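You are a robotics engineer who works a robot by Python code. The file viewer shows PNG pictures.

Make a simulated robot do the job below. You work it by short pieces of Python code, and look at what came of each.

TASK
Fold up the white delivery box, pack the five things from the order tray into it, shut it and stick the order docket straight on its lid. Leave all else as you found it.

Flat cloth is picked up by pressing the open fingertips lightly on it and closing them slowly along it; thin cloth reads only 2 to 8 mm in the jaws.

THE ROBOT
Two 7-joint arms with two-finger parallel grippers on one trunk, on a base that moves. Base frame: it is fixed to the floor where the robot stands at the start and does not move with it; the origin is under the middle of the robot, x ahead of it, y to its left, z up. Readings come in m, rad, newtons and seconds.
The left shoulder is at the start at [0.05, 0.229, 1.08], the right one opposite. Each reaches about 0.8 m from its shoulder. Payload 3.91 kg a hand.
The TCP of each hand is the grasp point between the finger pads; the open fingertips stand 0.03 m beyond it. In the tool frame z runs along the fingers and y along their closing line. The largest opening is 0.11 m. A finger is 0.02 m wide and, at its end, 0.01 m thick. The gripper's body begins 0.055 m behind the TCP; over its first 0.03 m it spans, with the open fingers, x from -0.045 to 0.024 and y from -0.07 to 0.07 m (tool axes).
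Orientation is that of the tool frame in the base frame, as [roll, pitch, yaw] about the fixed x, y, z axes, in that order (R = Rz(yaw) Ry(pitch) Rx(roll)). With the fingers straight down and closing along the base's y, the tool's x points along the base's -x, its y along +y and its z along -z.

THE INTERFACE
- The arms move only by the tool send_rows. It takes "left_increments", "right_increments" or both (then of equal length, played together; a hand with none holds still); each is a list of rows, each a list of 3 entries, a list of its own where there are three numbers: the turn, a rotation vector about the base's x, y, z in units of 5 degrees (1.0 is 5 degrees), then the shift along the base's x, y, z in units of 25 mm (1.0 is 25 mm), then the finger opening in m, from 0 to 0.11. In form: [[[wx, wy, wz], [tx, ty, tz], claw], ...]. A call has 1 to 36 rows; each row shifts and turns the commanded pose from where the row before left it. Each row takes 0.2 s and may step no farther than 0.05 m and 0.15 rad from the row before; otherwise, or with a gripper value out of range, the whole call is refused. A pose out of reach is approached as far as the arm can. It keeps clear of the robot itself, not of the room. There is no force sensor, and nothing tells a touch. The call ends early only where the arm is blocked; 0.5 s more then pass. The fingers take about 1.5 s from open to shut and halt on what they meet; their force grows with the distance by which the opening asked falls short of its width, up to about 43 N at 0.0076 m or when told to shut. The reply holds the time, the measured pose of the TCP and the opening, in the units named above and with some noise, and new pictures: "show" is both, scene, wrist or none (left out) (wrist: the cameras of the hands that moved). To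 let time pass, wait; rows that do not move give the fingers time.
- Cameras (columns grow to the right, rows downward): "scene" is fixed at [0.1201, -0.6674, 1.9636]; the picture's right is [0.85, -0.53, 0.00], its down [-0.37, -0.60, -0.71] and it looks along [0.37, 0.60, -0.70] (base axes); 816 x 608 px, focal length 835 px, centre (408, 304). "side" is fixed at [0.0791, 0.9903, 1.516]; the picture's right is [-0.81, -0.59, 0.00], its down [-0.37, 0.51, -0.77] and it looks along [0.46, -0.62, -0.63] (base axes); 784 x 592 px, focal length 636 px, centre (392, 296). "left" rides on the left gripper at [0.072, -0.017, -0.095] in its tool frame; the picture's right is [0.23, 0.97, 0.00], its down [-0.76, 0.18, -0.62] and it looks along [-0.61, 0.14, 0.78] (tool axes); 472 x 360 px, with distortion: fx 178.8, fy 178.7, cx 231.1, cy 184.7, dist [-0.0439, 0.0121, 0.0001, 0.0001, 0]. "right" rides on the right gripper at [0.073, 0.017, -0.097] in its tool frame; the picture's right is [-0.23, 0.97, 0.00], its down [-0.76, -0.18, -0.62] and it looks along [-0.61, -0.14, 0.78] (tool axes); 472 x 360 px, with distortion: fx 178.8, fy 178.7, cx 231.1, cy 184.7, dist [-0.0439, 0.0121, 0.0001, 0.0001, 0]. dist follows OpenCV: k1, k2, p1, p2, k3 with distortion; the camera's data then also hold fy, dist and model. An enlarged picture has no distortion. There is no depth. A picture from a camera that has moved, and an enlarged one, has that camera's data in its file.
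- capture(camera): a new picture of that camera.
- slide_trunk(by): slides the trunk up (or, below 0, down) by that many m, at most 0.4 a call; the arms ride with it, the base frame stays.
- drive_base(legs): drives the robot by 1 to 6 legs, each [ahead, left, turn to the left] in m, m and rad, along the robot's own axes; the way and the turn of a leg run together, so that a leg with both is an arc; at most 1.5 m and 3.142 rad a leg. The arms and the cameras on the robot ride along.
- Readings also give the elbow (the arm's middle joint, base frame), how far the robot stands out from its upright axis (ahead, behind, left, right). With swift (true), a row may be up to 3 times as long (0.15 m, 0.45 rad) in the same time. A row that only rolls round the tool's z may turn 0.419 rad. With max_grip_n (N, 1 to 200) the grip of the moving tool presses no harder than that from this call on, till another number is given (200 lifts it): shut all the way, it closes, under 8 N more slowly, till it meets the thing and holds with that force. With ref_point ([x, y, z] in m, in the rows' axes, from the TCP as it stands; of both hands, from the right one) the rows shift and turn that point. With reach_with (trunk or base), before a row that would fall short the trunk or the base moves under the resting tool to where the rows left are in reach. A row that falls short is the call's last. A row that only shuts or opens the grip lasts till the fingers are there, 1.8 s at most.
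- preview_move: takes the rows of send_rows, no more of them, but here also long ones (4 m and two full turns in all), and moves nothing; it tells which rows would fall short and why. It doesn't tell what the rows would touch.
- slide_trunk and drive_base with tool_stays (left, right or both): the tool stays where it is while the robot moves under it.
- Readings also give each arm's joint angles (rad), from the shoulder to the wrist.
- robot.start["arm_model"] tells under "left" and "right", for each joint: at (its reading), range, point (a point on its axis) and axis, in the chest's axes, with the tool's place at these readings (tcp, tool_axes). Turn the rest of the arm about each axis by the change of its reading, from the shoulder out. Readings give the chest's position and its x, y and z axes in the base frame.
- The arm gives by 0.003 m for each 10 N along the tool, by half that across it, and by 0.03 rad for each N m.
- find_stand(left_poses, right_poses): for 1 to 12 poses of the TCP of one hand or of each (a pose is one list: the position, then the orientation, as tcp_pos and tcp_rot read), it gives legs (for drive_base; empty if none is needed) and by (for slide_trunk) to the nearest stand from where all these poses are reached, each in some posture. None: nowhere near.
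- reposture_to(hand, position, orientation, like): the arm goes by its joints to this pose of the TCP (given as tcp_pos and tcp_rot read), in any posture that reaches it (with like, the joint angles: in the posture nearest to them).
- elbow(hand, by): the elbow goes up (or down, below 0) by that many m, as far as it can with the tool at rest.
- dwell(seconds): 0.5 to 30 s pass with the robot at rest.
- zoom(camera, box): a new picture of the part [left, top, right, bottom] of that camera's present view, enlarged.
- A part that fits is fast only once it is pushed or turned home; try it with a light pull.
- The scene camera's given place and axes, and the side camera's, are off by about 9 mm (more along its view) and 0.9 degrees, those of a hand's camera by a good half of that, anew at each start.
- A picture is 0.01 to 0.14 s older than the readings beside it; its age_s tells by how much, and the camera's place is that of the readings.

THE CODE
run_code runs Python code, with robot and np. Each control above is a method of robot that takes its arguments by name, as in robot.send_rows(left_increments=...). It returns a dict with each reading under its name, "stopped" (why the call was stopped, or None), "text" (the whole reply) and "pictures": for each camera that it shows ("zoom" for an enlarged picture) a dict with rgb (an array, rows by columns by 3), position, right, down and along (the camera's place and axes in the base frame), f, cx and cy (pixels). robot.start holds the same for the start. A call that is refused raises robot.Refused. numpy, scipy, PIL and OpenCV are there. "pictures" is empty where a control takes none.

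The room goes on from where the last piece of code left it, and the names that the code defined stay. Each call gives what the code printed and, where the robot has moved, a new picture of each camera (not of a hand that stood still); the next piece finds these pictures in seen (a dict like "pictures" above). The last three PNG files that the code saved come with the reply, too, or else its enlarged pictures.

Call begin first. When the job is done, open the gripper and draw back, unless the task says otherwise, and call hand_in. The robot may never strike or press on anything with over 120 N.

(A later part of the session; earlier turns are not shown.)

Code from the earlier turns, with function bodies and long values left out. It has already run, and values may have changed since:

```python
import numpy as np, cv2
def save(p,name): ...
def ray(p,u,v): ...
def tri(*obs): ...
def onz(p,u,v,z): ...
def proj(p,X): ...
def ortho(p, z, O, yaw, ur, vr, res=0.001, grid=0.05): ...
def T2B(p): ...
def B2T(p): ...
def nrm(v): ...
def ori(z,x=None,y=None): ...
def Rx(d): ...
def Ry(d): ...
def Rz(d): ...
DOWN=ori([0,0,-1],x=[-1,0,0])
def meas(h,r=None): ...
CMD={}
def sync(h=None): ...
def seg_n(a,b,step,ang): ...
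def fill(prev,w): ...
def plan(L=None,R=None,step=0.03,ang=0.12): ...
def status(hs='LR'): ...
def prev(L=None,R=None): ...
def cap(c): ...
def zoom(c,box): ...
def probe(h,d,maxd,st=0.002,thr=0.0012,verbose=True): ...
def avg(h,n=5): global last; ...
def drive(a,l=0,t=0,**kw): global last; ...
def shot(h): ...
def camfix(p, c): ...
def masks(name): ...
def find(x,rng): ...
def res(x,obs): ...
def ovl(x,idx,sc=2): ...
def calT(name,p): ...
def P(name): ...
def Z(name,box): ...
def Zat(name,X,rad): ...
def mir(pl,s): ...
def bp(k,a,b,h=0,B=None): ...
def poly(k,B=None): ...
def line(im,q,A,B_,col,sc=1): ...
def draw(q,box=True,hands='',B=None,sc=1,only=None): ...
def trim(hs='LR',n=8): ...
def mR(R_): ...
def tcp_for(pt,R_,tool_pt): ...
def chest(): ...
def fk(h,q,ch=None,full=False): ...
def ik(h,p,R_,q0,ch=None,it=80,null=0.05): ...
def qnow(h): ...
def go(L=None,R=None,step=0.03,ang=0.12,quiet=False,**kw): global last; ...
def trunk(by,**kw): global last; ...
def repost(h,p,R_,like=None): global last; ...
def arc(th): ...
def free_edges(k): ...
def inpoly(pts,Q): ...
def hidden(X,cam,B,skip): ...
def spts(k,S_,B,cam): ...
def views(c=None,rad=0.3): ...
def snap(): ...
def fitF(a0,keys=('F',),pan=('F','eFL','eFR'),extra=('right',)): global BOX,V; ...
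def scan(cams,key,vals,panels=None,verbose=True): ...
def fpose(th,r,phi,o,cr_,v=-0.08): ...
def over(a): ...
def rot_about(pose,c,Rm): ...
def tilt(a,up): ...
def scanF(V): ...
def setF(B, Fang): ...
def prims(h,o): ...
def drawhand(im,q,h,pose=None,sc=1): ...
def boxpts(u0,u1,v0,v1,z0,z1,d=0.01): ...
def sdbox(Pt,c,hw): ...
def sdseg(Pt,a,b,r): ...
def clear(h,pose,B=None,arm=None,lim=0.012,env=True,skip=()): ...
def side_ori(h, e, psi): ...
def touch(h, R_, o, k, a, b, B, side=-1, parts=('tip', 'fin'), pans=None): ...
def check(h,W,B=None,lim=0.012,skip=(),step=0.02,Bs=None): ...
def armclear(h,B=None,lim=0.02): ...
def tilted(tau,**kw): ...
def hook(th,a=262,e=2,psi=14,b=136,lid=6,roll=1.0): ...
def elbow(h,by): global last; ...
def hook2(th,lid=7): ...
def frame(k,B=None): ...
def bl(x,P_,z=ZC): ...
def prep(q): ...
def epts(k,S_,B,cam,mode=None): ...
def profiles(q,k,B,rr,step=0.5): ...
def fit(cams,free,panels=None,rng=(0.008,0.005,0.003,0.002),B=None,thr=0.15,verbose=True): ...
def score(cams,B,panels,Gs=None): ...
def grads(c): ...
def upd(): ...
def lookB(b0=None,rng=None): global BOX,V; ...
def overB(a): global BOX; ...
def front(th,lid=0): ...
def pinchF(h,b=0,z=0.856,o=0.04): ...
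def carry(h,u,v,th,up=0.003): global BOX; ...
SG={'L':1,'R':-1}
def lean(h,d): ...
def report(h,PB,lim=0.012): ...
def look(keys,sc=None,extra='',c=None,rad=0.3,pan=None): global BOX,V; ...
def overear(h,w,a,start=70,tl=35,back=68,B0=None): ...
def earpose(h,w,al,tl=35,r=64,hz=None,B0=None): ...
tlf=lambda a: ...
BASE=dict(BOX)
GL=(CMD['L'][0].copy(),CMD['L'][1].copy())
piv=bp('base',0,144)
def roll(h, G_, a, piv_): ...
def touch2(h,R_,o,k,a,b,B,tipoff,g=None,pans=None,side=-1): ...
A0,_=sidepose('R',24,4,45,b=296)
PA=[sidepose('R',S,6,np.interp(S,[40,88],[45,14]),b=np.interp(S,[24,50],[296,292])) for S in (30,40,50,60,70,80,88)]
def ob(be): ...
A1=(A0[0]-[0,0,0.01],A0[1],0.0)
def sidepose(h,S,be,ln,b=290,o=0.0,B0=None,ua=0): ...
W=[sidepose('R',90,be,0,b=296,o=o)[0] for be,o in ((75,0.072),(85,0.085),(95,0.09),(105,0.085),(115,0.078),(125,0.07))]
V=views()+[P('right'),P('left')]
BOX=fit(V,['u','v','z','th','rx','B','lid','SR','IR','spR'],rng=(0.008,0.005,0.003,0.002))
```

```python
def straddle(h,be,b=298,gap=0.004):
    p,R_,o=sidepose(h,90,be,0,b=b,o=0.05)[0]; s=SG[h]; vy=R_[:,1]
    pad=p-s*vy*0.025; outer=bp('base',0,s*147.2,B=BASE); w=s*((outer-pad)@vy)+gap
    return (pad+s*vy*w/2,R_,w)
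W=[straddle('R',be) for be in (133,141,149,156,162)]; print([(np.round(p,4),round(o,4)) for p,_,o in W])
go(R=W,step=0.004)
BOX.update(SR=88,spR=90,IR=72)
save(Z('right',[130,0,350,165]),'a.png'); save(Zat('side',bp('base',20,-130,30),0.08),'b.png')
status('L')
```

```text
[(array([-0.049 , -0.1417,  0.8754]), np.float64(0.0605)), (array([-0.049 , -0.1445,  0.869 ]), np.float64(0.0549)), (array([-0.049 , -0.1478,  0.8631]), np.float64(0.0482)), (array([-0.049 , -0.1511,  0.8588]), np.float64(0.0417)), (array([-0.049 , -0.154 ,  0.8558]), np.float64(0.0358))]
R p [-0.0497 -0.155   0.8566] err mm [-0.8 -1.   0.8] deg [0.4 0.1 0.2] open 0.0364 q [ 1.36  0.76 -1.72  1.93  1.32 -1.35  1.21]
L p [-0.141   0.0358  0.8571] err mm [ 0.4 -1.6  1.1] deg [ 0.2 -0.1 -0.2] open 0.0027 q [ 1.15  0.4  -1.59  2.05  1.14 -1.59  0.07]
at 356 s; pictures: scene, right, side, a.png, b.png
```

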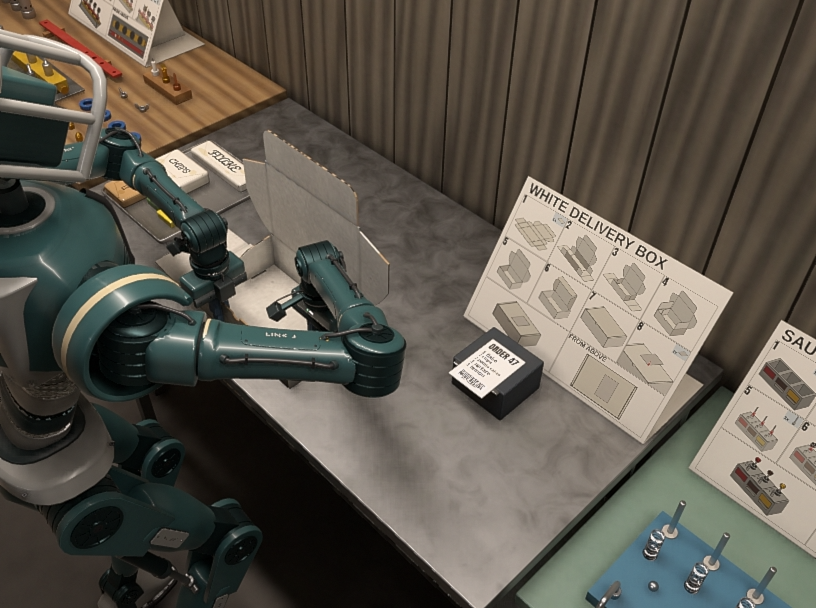

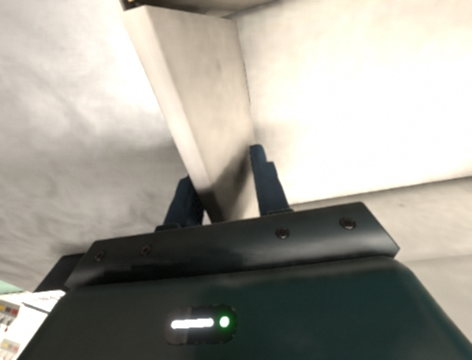

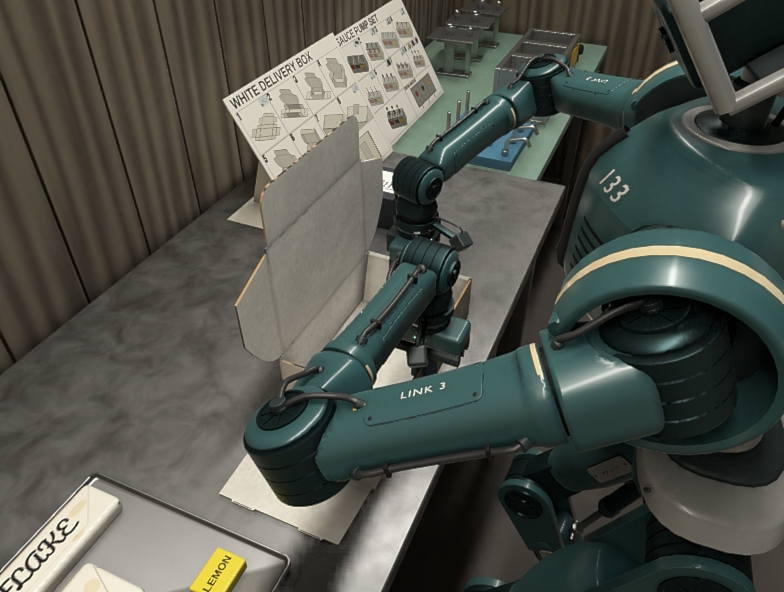

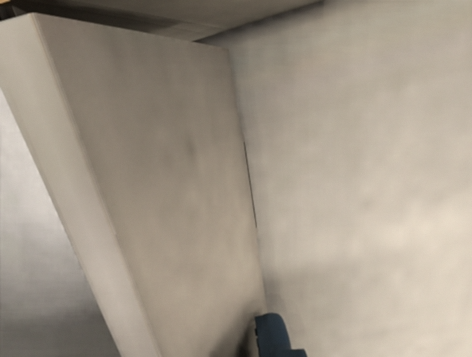

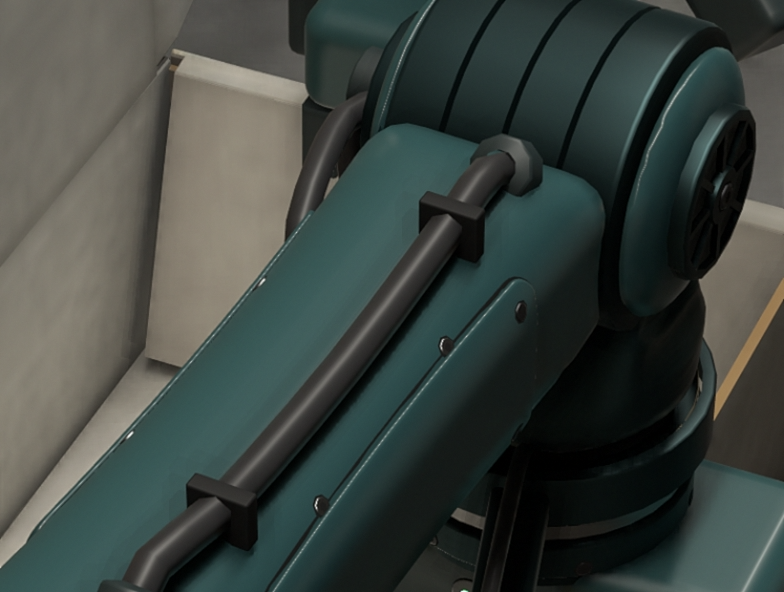

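```python
pR=CMD['R'][0].copy()
W=[([pR[0],v,z],None,o) for v,z,o in ((-0.1565,0.853,0.031),(-0.158,0.851,0.026),(-0.160,0.850,0.021),(-0.161,0.849,0.017),(-0.162,0.849,0.013))]
for w in W:
    go(R=[w],step=0.003,max_grip_n=25)
go(R=[(None,None,0.0)]); status('L')
save(Z('right',[130,0,350,165]),'a.png'); save(Zat('side',bp('base',20,-130,30),0.08),'b.png')
```

```text
R p [-0.0497 -0.1559  0.8544] err mm [-0.8  0.6  1.4] deg [0.4 0.2 0.2] open 0.0318 q [ 1.38  0.76 -1.74  1.93  1.34 -1.34  1.21]
R p [-0.0502 -0.156   0.8541] err mm [-1.2  2.   3.1] deg [0.9 0.2 0.2] open 0.0273 q [ 1.38  0.77 -1.74  1.93  1.34 -1.32  1.2 ]
R p [-0.0497 -0.1566  0.853 ] err mm [-0.7  3.4  3. ] deg [1.3 0.3 0.2] open 0.0251 q [ 1.38  0.78 -1.74  1.93  1.34 -1.32  1.2 ]
R p [-0.0497 -0.1568  0.853 ] err mm [-0.7  4.2  4. ] deg [1.4 0.3 0.2] open 0.0252 q [ 1.38  0.78 -1.74  1.94  1.34 -1.32  1.2 ]
R p [-0.0497 -0.157   0.853 ] err mm [-0.7  5.   4. ] deg [1.4 0.3 0.2] open 0.0245 q [ 1.37  0.78 -1.74  1.94  1.34 -1.32  1.2 ]
R p [-0.0497 -0.1571  0.853 ] err mm [-0.7  4.9  4. ] deg [1.4 0.3 0.2] open 0.0244 q [ 1.37  0.78 -1.74  1.94  1.34 -1.32  1.2 ]
L p [-0.1414  0.0364  0.8574] err mm [-0.  -1.   1.4] deg [ 0.3 -0.3 -0.5] open 0.0027 q [ 1.16  0.39 -1.59  2.05  1.15 -1.6   0.07]
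at 360 s; pictures: scene, right, side, a.png, b.png
```

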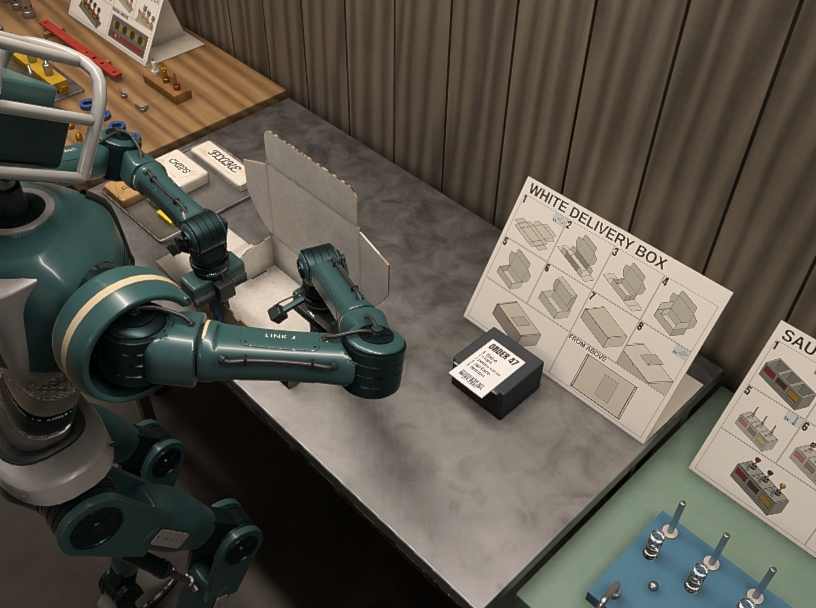

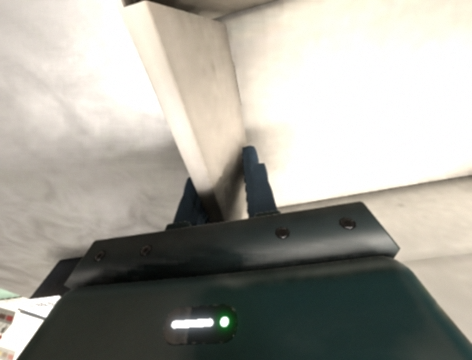

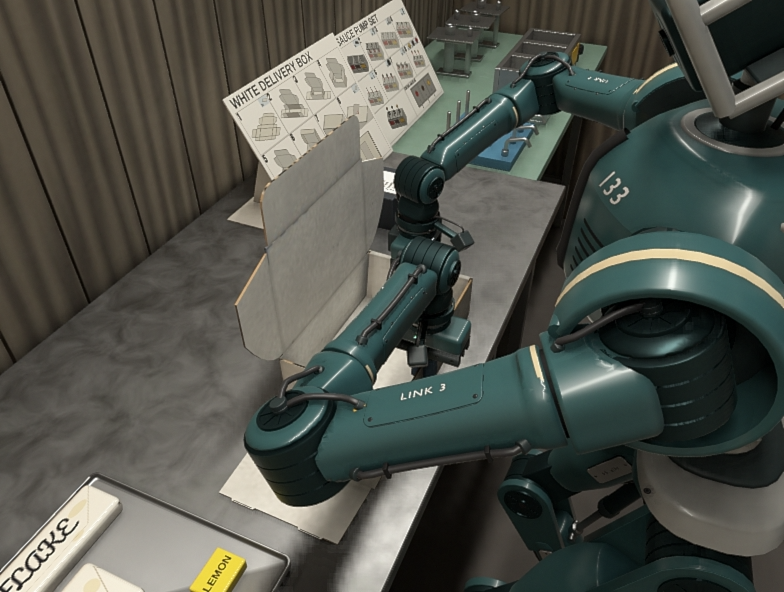

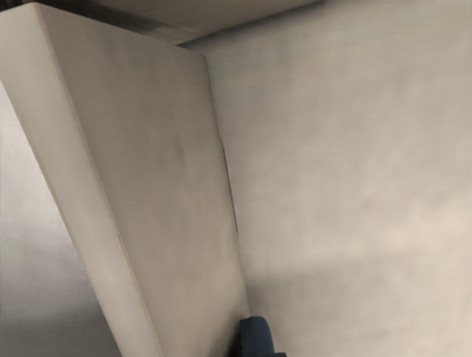

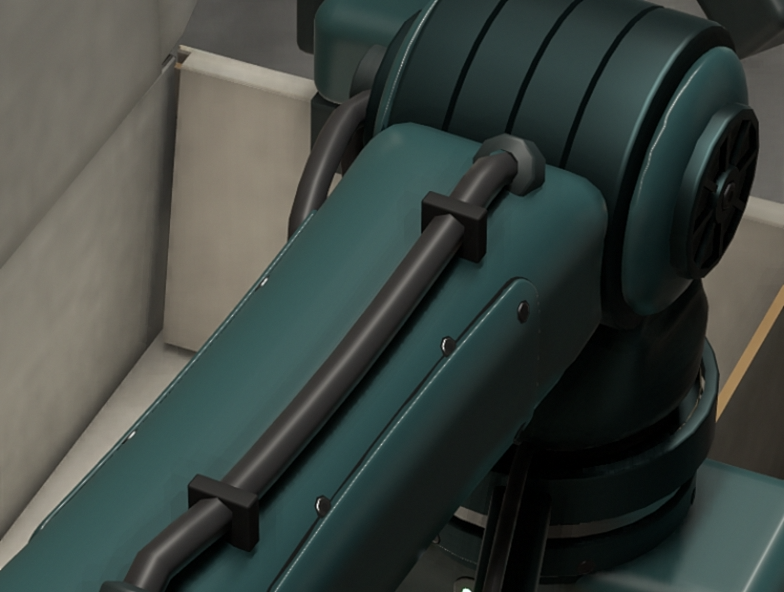

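```python
for i in range(6):
    go(R=[(CMD['R'][0]+[0,0.0004,0.0015],)],step=0.003)
    if meas('R')[2]<0.016: break
go(R=[(None,)]*3); status('L')
save(Z('right',[130,0,350,165]),'a.png'); save(Zat('side',bp('base',20,-130,30),0.08),'b.png')
```

```text
R p [-0.05   -0.1593  0.8541] err mm [-1.   2.3  3.6] deg [1.6 0.2 0.1] open 0.0234 q [ 1.37  0.78 -1.74  1.94  1.34 -1.32  1.19]
R p [-0.05   -0.1595  0.8541] err mm [-1.   1.7  2.1] deg [1.6 0.3 0.1] open 0.0230 q [ 1.37  0.78 -1.74  1.94  1.34 -1.32  1.2 ]
R p [-0.0496 -0.1613  0.8539] err mm [-0.6 -0.5  0.4] deg [ 1.2  0.5 -0. ] open 0.0196 q [ 1.38  0.78 -1.74  1.94  1.34 -1.32  1.2 ]
R p [-0.0495 -0.1615  0.8552] err mm [-0.6 -1.1  0.2] deg [ 1.1  0.2 -0.1] open 0.0173 q [ 1.38  0.78 -1.74  1.94  1.34 -1.33  1.2 ]
R p [-0.0497 -0.1618  0.8566] err mm [-0.7 -1.8  0.1] deg [ 0.7  0.3 -0. ] open 0.0145 q [ 1.38  0.78 -1.74  1.94  1.34 -1.34  1.2 ]
R p [-0.0493 -0.162   0.8565] err mm [-0.3 -2.   0. ] deg [ 0.1  0.3 -0.1] open 0.0102 q [ 1.38  0.78 -1.74  1.94  1.34 -1.34  1.2 ]
L p [-0.1411  0.0383  0.8575] err mm [0.3 0.9 1.5] deg [-0.2 -0.1 -0.2] open 0.0027 q [ 1.16  0.4  -1.58  2.06  1.15 -1.59  0.07]
at 365 s; pictures: scene, right, side, a.png, b.png
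```

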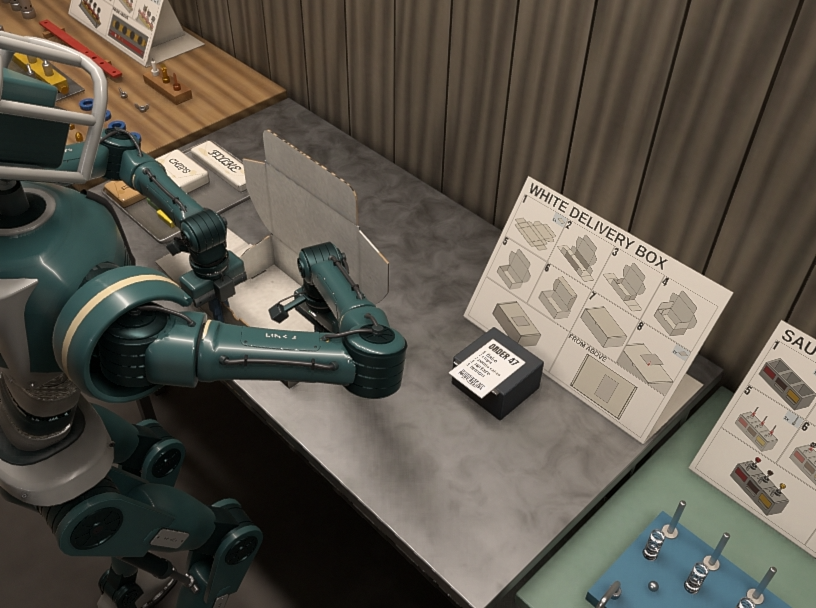

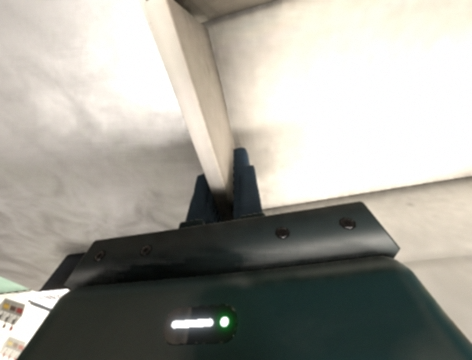

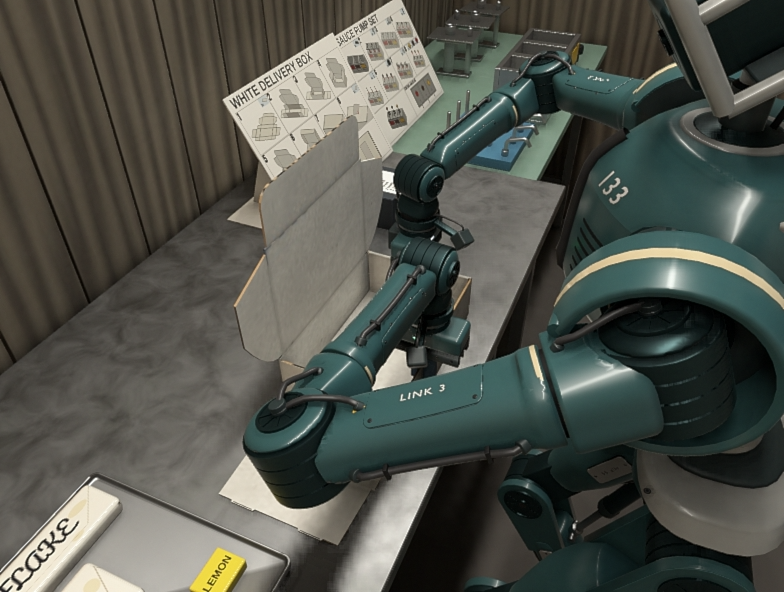

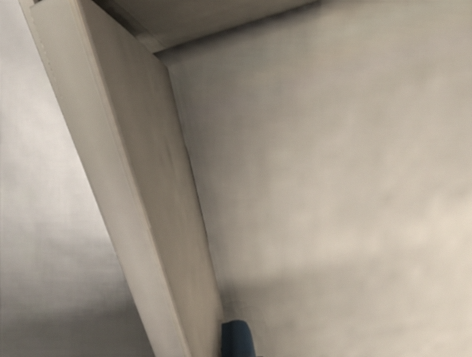

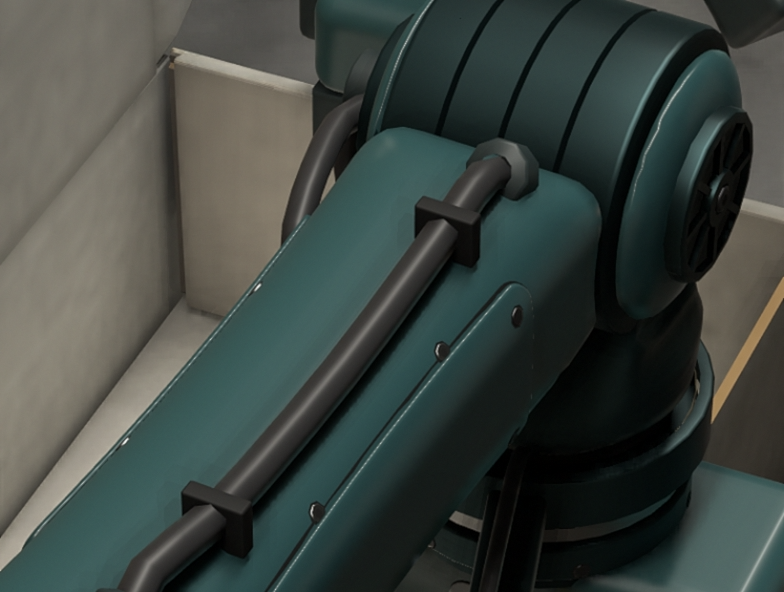

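```python
go(R=[(CMD['R'][0]+[0,-0.001,-0.004],)],step=0.001)
save(Zat('side',bp('base',60,-137,20),0.05),'a.png')
go(R=[(CMD['R'][0]+[0,0,0.003],None,0.013),(None,None,0.02),(None,None,0.04)],step=0.002)
robot.dwell(seconds=1)
save(Zat('side',bp('base',60,-137,20),0.05),'b.png'); save(Z('right',[130,0,350,165]),'c.png')
```

```text
R p [-0.0501 -0.1628  0.8553] err mm [-1.1 -1.8  2.8] deg [-0.1  0.3 -0.1] open 0.0091 q [ 1.38  0.78 -1.74  1.94  1.34 -1.34  1.2 ]
R p [-0.0506 -0.1622  0.8561] err mm [-1.6 -1.2  0.6] deg [-0.   0.3 -0. ] open 0.0399 q [ 1.38  0.78 -1.74  1.94  1.34 -1.35  1.21]
at 369 s; pictures: scene, right, side, a.png, b.png, c.png
```

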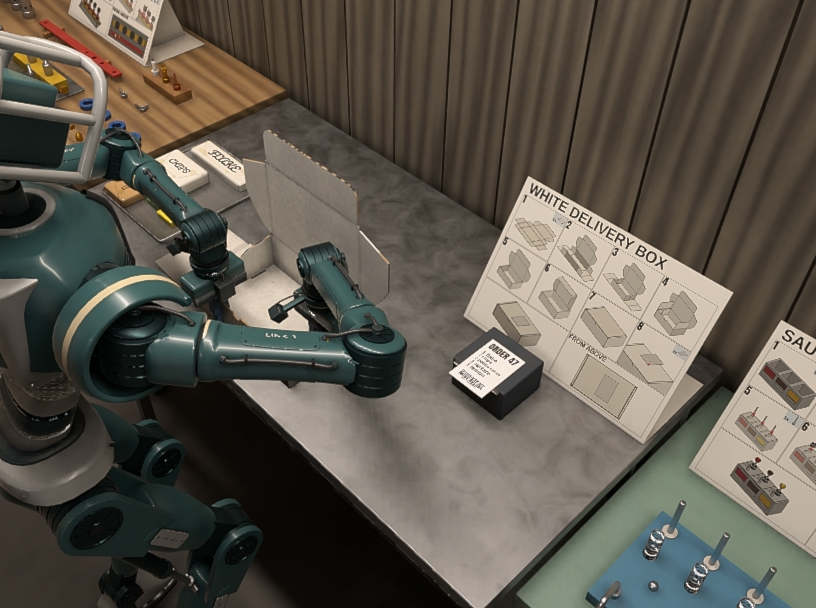

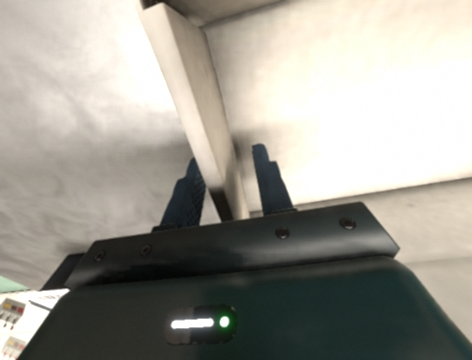

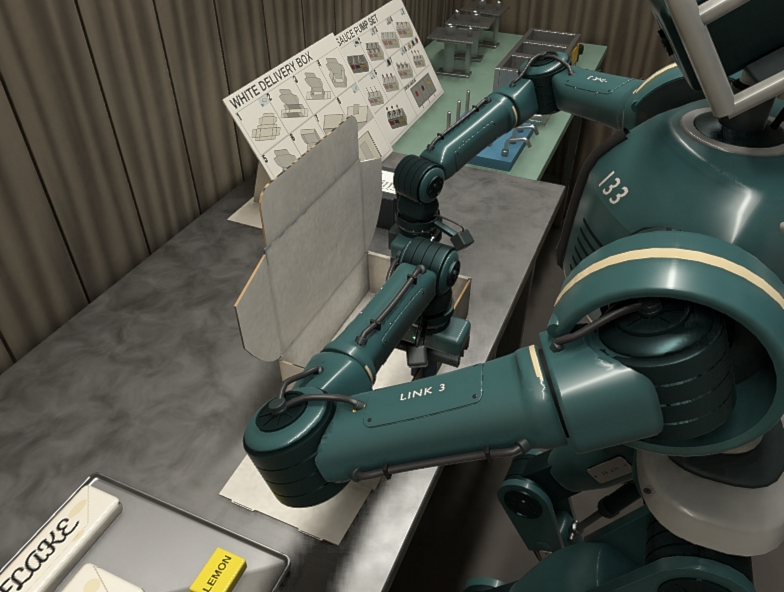

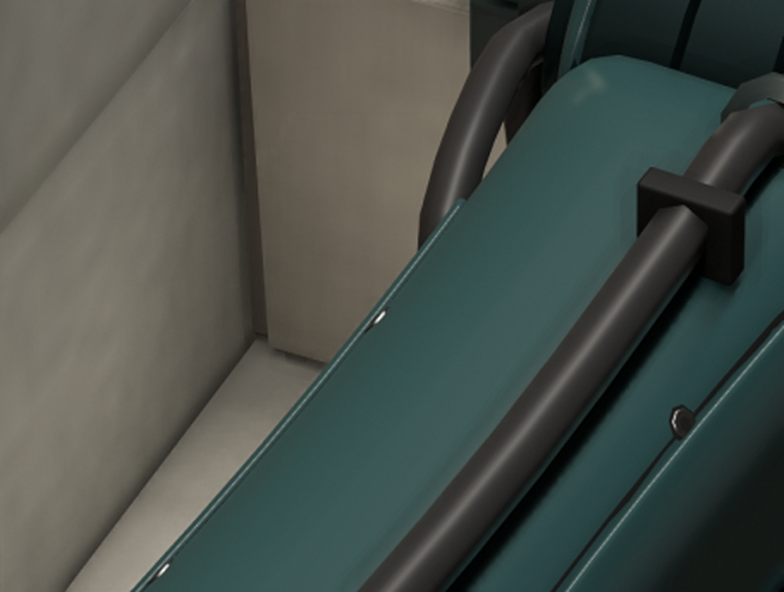

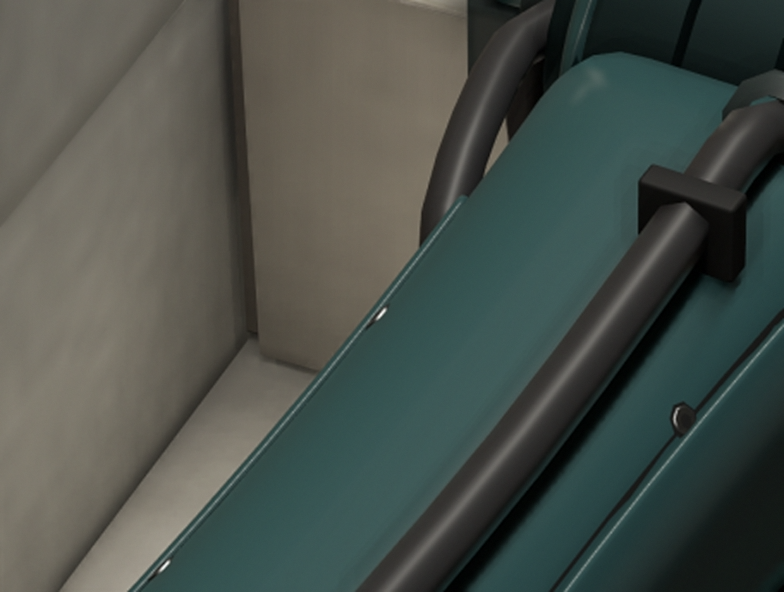

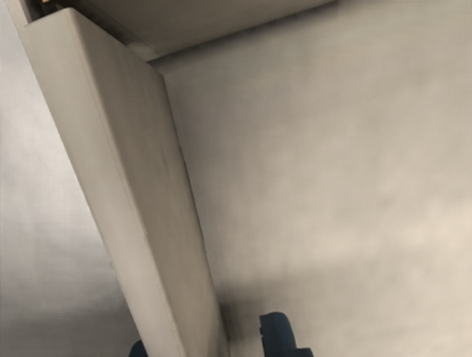

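```python
BOX.update(SR=89,spR=90,IR=89)
go(R=[(CMD['R'][0]+[0,0,0.08],),([-0.08,-0.25,0.99],Rz(45)@DOWN,0.04)])
go(L=[(None,None,0.04)],max_grip_n=200)
go(L=[(CMD['L'][0]+[0,0,0.09],),([-0.12,0.22,0.99],Rz(-45)@DOWN,0.02),([-0.07,0.38,0.95],lean('L',45),0.0)])
V=views()+[P('left'),P('right')]; BOX=fit(V,['u','v','th','B','lid','F','SR','IR'])
save(Zat('side',bp('base',0,-137,35),0.075),'a.png'); save(draw(V[0]),'b.png')
```

```text
R p [-0.0797 -0.2506  0.9897] err mm [ 0.3 -0.6 -0.3] deg [-0.   0.1  0.2] open 0.0399 q [ 1.64  1.14 -1.6   2.16  1.62 -1.58  0.23]
L p [-0.1409  0.0379  0.8572] err mm [0.4 0.5 1.2] deg [ 0.1 -0.2 -0.1] open 0.0395 q [ 1.16  0.4  -1.58  2.06  1.15 -1.6   0.08]
L p [-0.071   0.3797  0.9493] err mm [-1.  -0.3 -0.7] deg [ 0.1  0.1 -0. ] open 0.0000 q [ 0.94  1.48 -1.16  1.65  2.31 -1.31 -0.04]
{'u': -0.0496, 'v': -0.0235, 'th': -0.6, 'B': 89.9, 'lid': -1.6, 'F': 90.1, 'SR': 90.2, 'IR': 91.2} med mm 0.47 {'F': 184, 'tuck': 111, 'eBL': 91, 'eFL': 113, 'wL': 111, 'SL': 89, 'IL': 93, 'eFR': 19, 'wR': 125, 'SR': 87, 'IR': 83, 'eBR': 11}
at 376 s; pictures: scene, right, left, side, a.png, b.png
```

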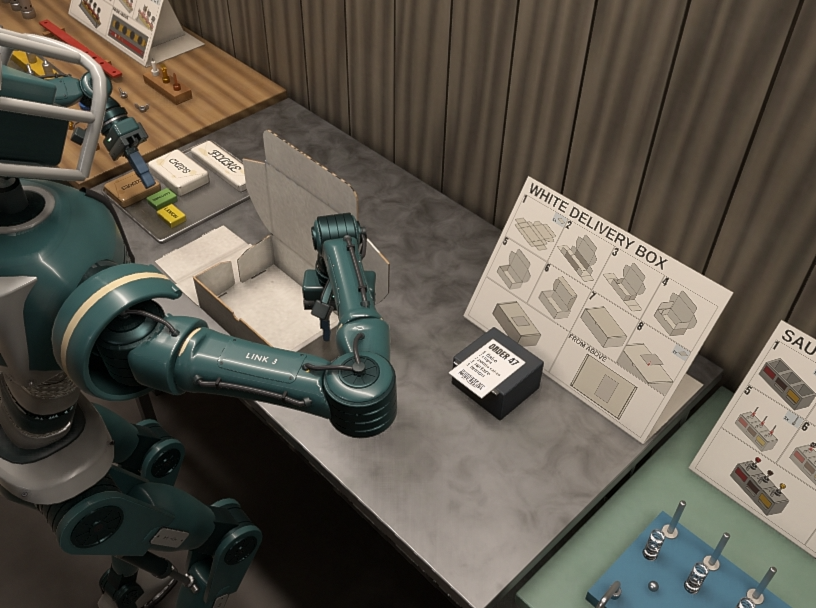

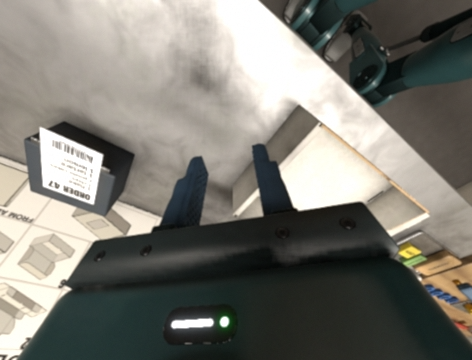

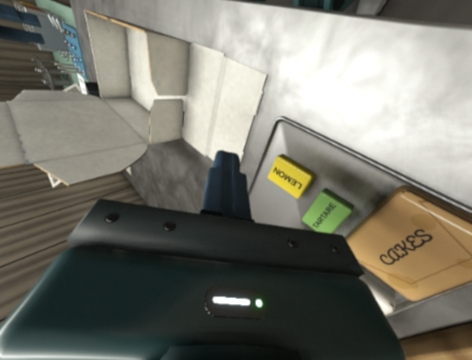

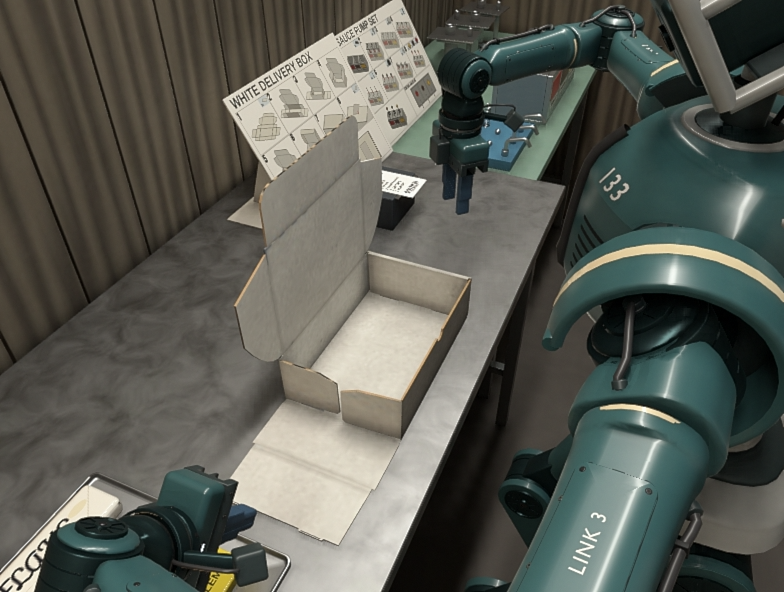

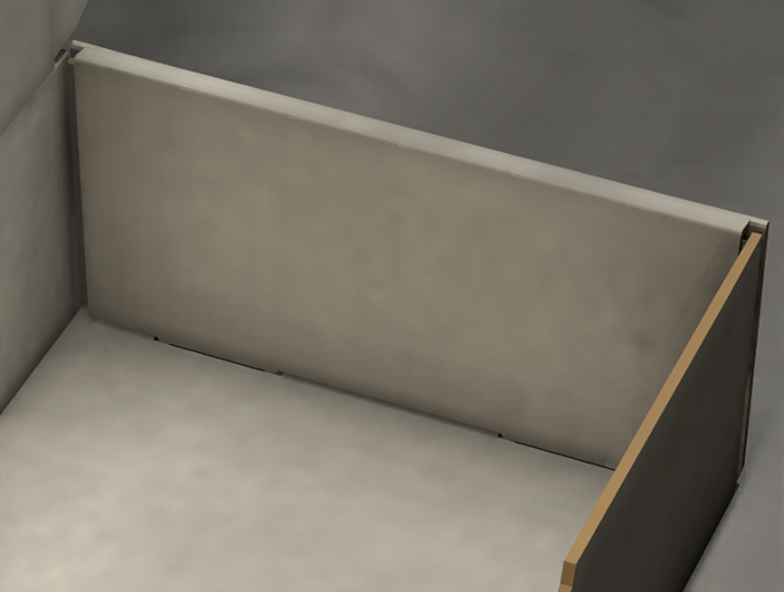

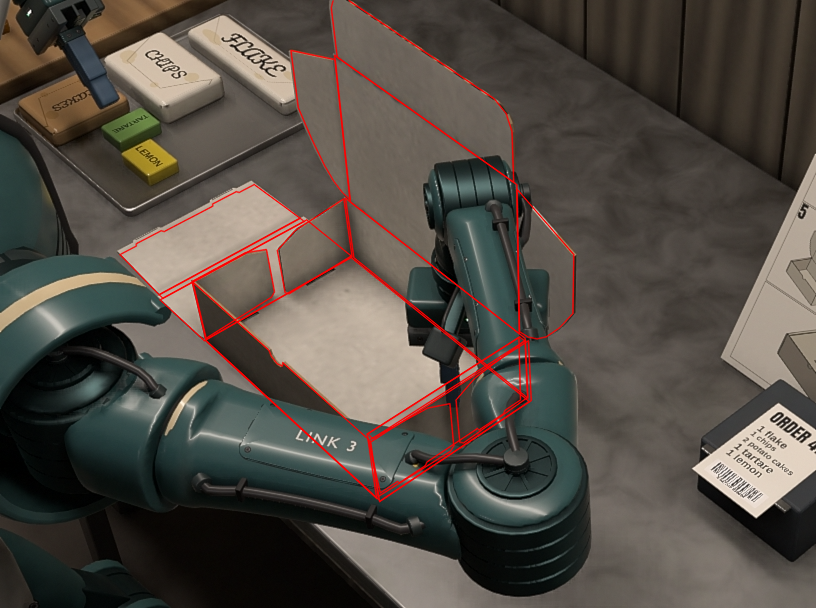

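```python
G=pinchF('R',-60)
W=[(G[0]+[0,-0.03,0.10],G[1],0.04),(G[0]+[0,0,0.07],)]; check('R',W+[G]); go(R=W); trim('LR',6); go(R=[G],step=0.015); go(R=[(None,None,0.0)])
carry('R',-0.045,-0.055,0,up=0.002)
BOX['SL']=2; look(['u','v','th','B','lid','F','SL'],None,'L')
BASE=dict(BOX); GR=(CMD['R'][0].copy(),CMD['R'][1].copy()); piv=bp('base',0,-146,-1.5)
go(R=[roll('L',GR,a,piv) for a in (3,6,10)],L=[([-0.055,0.34,0.93],lean('L',45))],step=0.01,ang=0.03)
BOX.update(rx=10,z=0.8015+0.026,v=BOX['v']-0.002)
V=views()+[P('left')]; BOX=fit(V,['u','v','z','th','rx','ry','B','lid','F','SL'],rng=(0.012,0.008,0.005,0.003,0.002)); print(bp('IL',0,316))
save(draw(V[0]),'a.png')
```

```text
R ik err 0.0000 margin 0.21 q [ 1.37  0.57 -1.82  2.17  1.22 -1.38  0.09] elbow [-0.137 -0.376  1.111] {}
R p [-0.1424 -0.0834  0.9257] err mm [-0.  -1.4 -0.3] deg [-0.3 -0.   0.2] open 0.0399 q [ 1.48  0.6  -1.7   2.24  1.41 -1.49  0.1 ]
trim L [-0.6 -1.7 -0.7] [ 0.16 -0.12 -0.21] sd [1.  0.6 0.6]
trim R [-0.2 -2.3 -0.7] [-0.25 -0.02  0.24] sd [0.5 0.7 0.6]
R p [-0.1432 -0.0816  0.857 ] err mm [-0.9  0.4  1. ] deg [-0.3  0.1  0.3] open 0.0399 q [ 1.34  0.57 -1.8   2.17  1.21 -1.4   0.09]
R p [-0.1433 -0.0817  0.8569] err mm [-1.   0.3  0.9] deg [-0.  -0.2 -0.2] open 0.0025 q [ 1.34  0.58 -1.8   2.17  1.2  -1.4   0.1 ]
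R p [-0.1365 -0.1144  0.8552] err mm [ 0.7  0.1 -0.8] deg [ 0.1 -0.3 -0. ] open 0.0025 q [ 1.35  0.7  -1.81  2.2   1.2  -1.37  0.  ]
{'u': -0.046, 'v': -0.0558, 'th': -0.0, 'B': 89.3, 'lid': -1.2, 'F': 90.8, 'SL': 1.7} med mm 0.45 {'F': 50, 'tuck': 109, 'eBL': 62, 'eFL': 98, 'wL': 109, 'IL': 104, 'eFR': 19, 'wR': 124, 'SR': 49, 'IR': 70, 'SL': 63, 'eBR': 5}
L p [-0.0539  0.3405  0.9307] err mm [1.1 0.5 0.7] deg [ 0.2 -0.2 -0.3] open 0.0000 q [ 1.01  1.4  -1.25  1.68  2.26 -1.22  0.04]
R p [-0.1383 -0.1247  0.8721] err mm [-1.1  0.8 -0.1] deg [ 0.  -0.1 -0.2] open 0.0025 q [ 1.38  0.87 -1.78  2.28  1.26 -1.21 -0.12]
{'u': -0.045, 'v': -0.0579, 'z': 0.8255, 'th': -0.4, 'rx': 9.8, 'ry': 0.3, 'B': 89.1, 'lid': -1.2, 'F': 90.7, 'SL': 0.5} med mm 0.48 {'F': 56, 'tuck': 74, 'eBL': 100, 'eFL': 107, 'wL': 94, 'SL': 77, 'IL': 150, 'eFR': 4, 'wR': 115, 'SR': 49, 'IR': 39, 'eBR': 2}
[-0.0427  0.2519  0.8807]
at 389 s; pictures: scene, right, left, side, a.png
```

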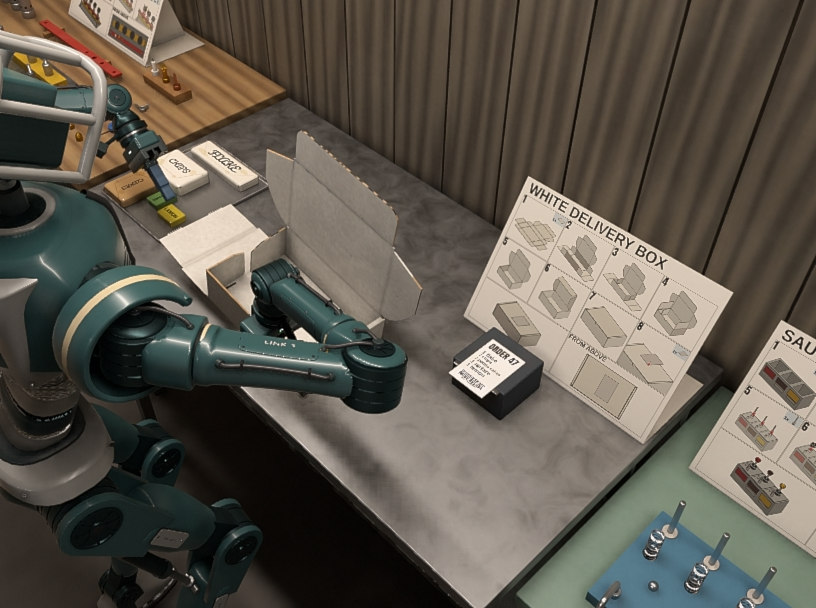

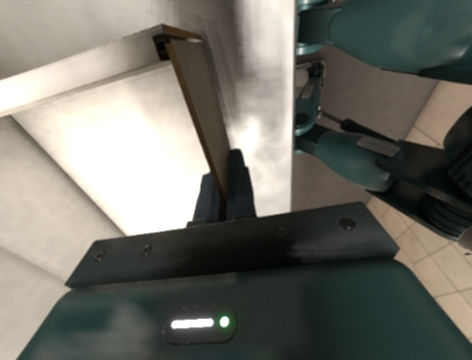

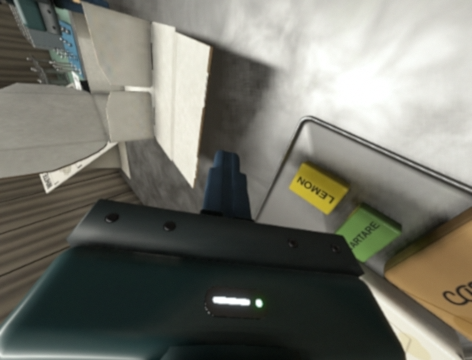

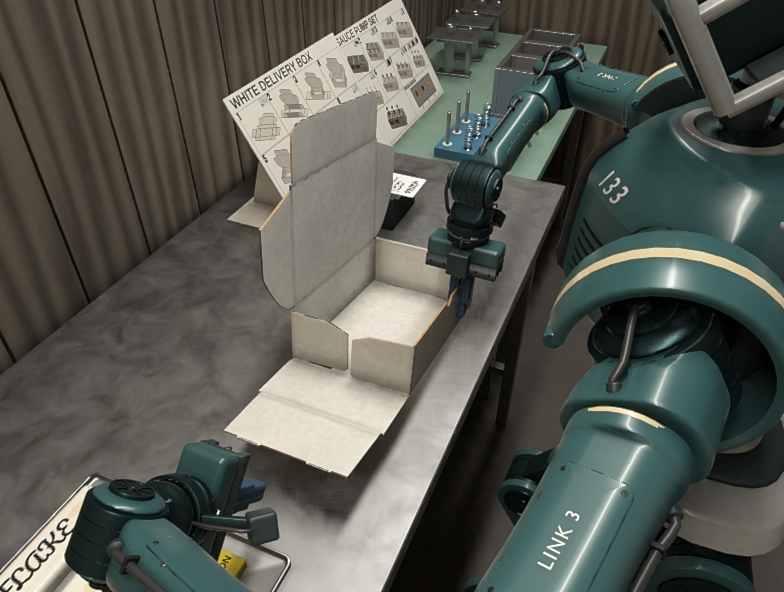

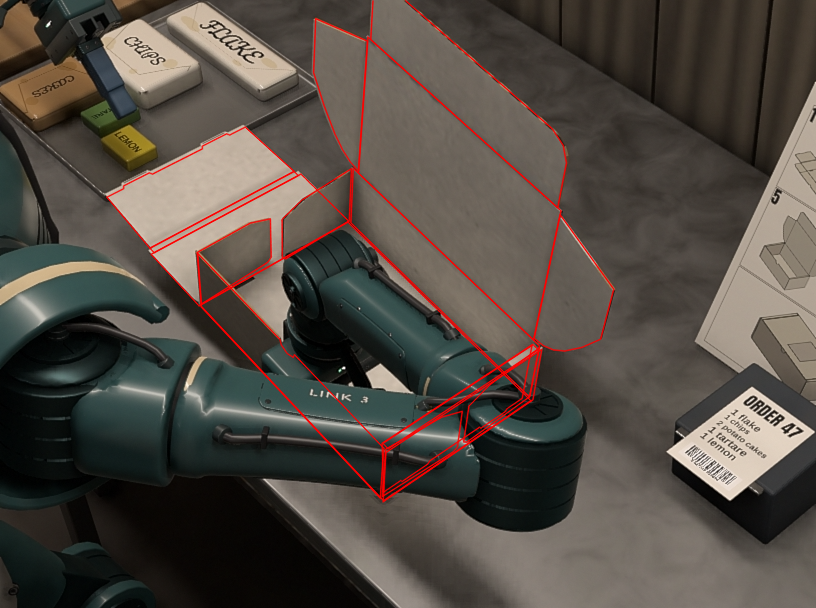

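```python
A0,_=sidepose('L',24,4,45,b=296); A1=(A0[0]-[0,0,0.01],A0[1],0.0)
Win=[(A1[0]+[0,0.07,0.03],A1[1]),(A1[0]+[0,0.045,0.002],),A1]; check('L',Win)
go(L=Win,step=0.015)
go(R=[roll('L',GR,a,piv) for a in (7,4,2,0)],L=[(A1[0]+[0,0,d],) for d in (0.003,0.006,0.008,0.01)],step=0.004,ang=0.02)
go(L=[sidepose('L',S,12,np.interp(S,[40,88],[45,14]),b=np.interp(S,[24,50],[296,292]))[0] for S in (28,36,45,55)],step=0.008)
BOX=dict(BASE); BOX.update(SL=54,spL=10,IL=5)
V=views()+[P('left')]; BOX=fit(V,['u','v','th','rx','B','lid','SL','IL'],rng=(0.01,0.005,0.003,0.002)); save(draw(V[1]),'a.png')
```

```text
L ik err 0.0000 margin 0.61 q [ 0.94  1.21 -1.34  1.73  2.12 -0.97  0.14] elbow [-0.299  0.517  1.095] {'IL:fin': -0.3, 'IL:tip': 10.1}
L p [-0.0449  0.2583  0.8614] err mm [0.9 2.8 0.1] deg [-0.1  0.1 -0.2] open 0.0000 q [ 0.91  1.21 -1.3   1.72  2.12 -0.99  0.14]
L p [-0.0448  0.2567  0.8706] err mm [ 1.   1.2 -0.7] deg [-0.1  0.1 -0.2] open 0.0000 q [ 0.93  1.22 -1.3   1.74  2.11 -1.    0.16]
R p [-0.1376 -0.1122  0.8565] err mm [-0.4  2.3  0.5] deg [ 0.5 -0.3 -0.4] open 0.0025 q [ 1.38  0.7  -1.82  2.21  1.22 -1.36  0.01]
L p [-0.0466  0.1914  0.9456] err mm [-0.7  2.  -1. ] deg [ 0.2 -0.1  0. ] open 0.0000 q [ 1.17  1.13 -1.31  1.97  1.82 -1.1   0.7 ]
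{'u': -0.0456, 'v': -0.056, 'th': -0.5, 'rx': -0.3, 'B': 88.9, 'lid': -0.4, 'SL': 51.2, 'IL': 7.2} med mm 0.30 {'F': 68, 'tuck': 110, 'eBL': 20, 'eFL': 62, 'wL': 82, 'SL': 37, 'IL': 106, 'eFR': 13, 'wR': 97, 'SR': 50, 'IR': 72}
at 398 s; pictures: scene, right, left, side, a.png
```

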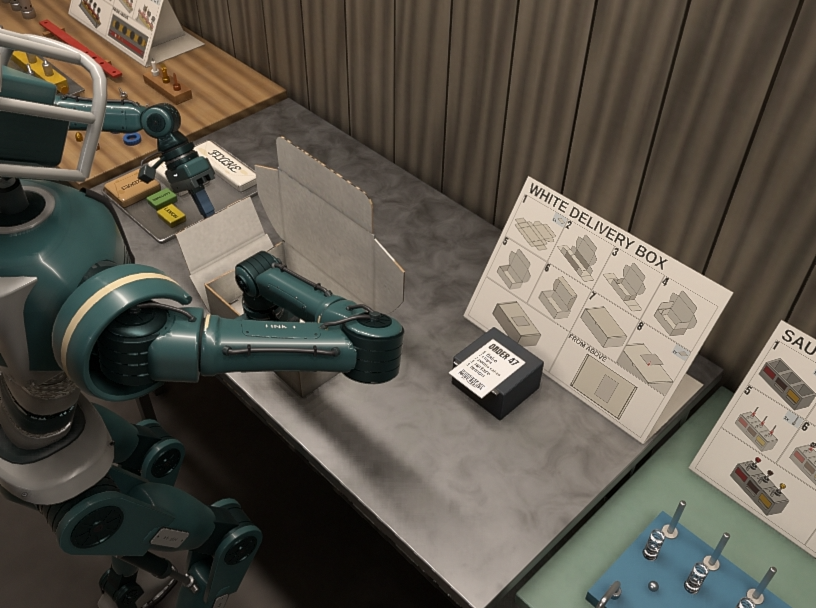

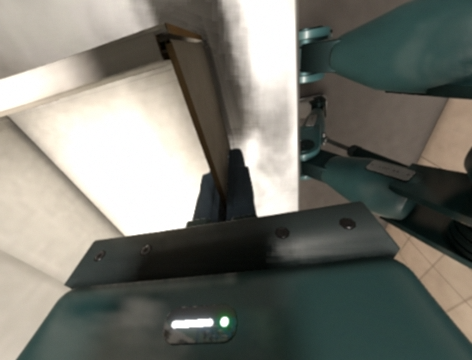

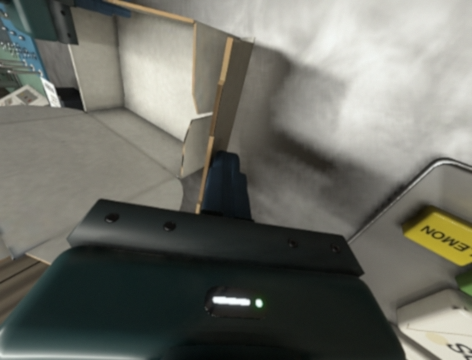

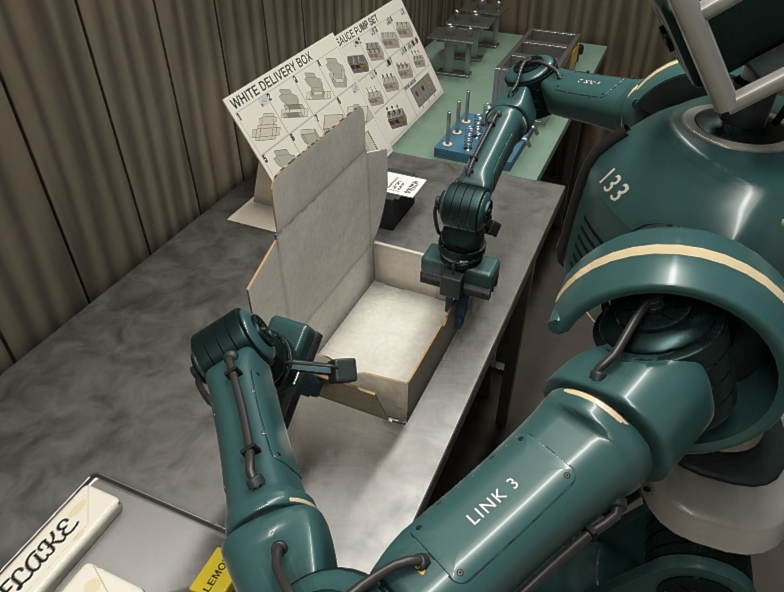

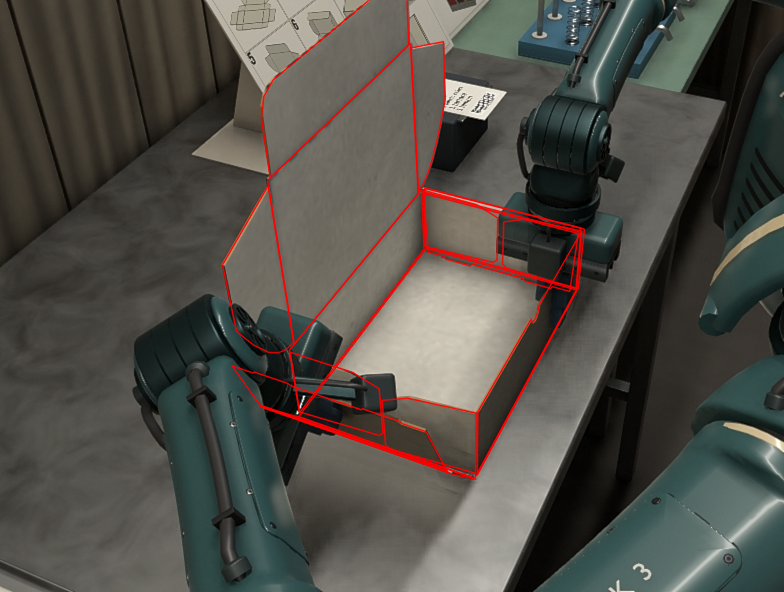

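```python
BASE.update(u=BOX['u'],v=BOX['v'],th=BOX['th'])
W=[sidepose('L',S,16,np.interp(S,[40,88],[45,14]),b=292)[0] for S in (60,69,78,85,89)]
W+=[sidepose('L',90,be,np.interp(be,[16,70],[14,0]),b=296,o=np.interp(be,[16,60],[0,0.06]))[0] for be in (25,35,45,55,65)]
go(L=W,step=0.006); save(Z('left',[110,0,350,180]),'a.png')
W=[sidepose('L',90,be,0,b=296,o=o)[0] for be,o in ((75,0.072),(85,0.085),(95,0.09),(105,0.085),(115,0.078))]
go(L=W,step=0.005); save(Z('left',[110,0,350,180]),'b.png')
BOX.update(SL=88,spL=90,IL=25)
V=views()+[P('left'),P('right')]; BOX=fit(V,['u','v','th','rx','B','lid','SL','IL'],rng=(0.006,0.003,0.002)); save(draw(V[2],sc=2),'c.png')
```

```text
L p [-0.045   0.0633  0.9476] err mm [-0.3  0.4  1.3] deg [-0.2 -0.1  0.1] open 0.0599 q [ 1.45  0.48 -1.54  1.86  1.46 -1.56  1.37]
L p [-0.0452  0.0689  0.892 ] err mm [-0.6  2.5  1.3] deg [-0.1  0.1  0.3] open 0.0782 q [ 1.38  0.47 -1.63  1.82  1.37 -1.48  1.36]
{'u': -0.0459, 'v': -0.0547, 'th': -0.5, 'rx': 0.1, 'B': 88.8, 'lid': -0.4, 'SL': 85.8, 'IL': 27.7} med mm 0.25 {'F': 62, 'tuck': 111, 'wL': 61, 'IL': 56, 'eFR': 14, 'wR': 76, 'SR': 44, 'IR': 26, 'SL': 13}
at 407 s; pictures: scene, left, side, a.png, b.png, c.png
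```

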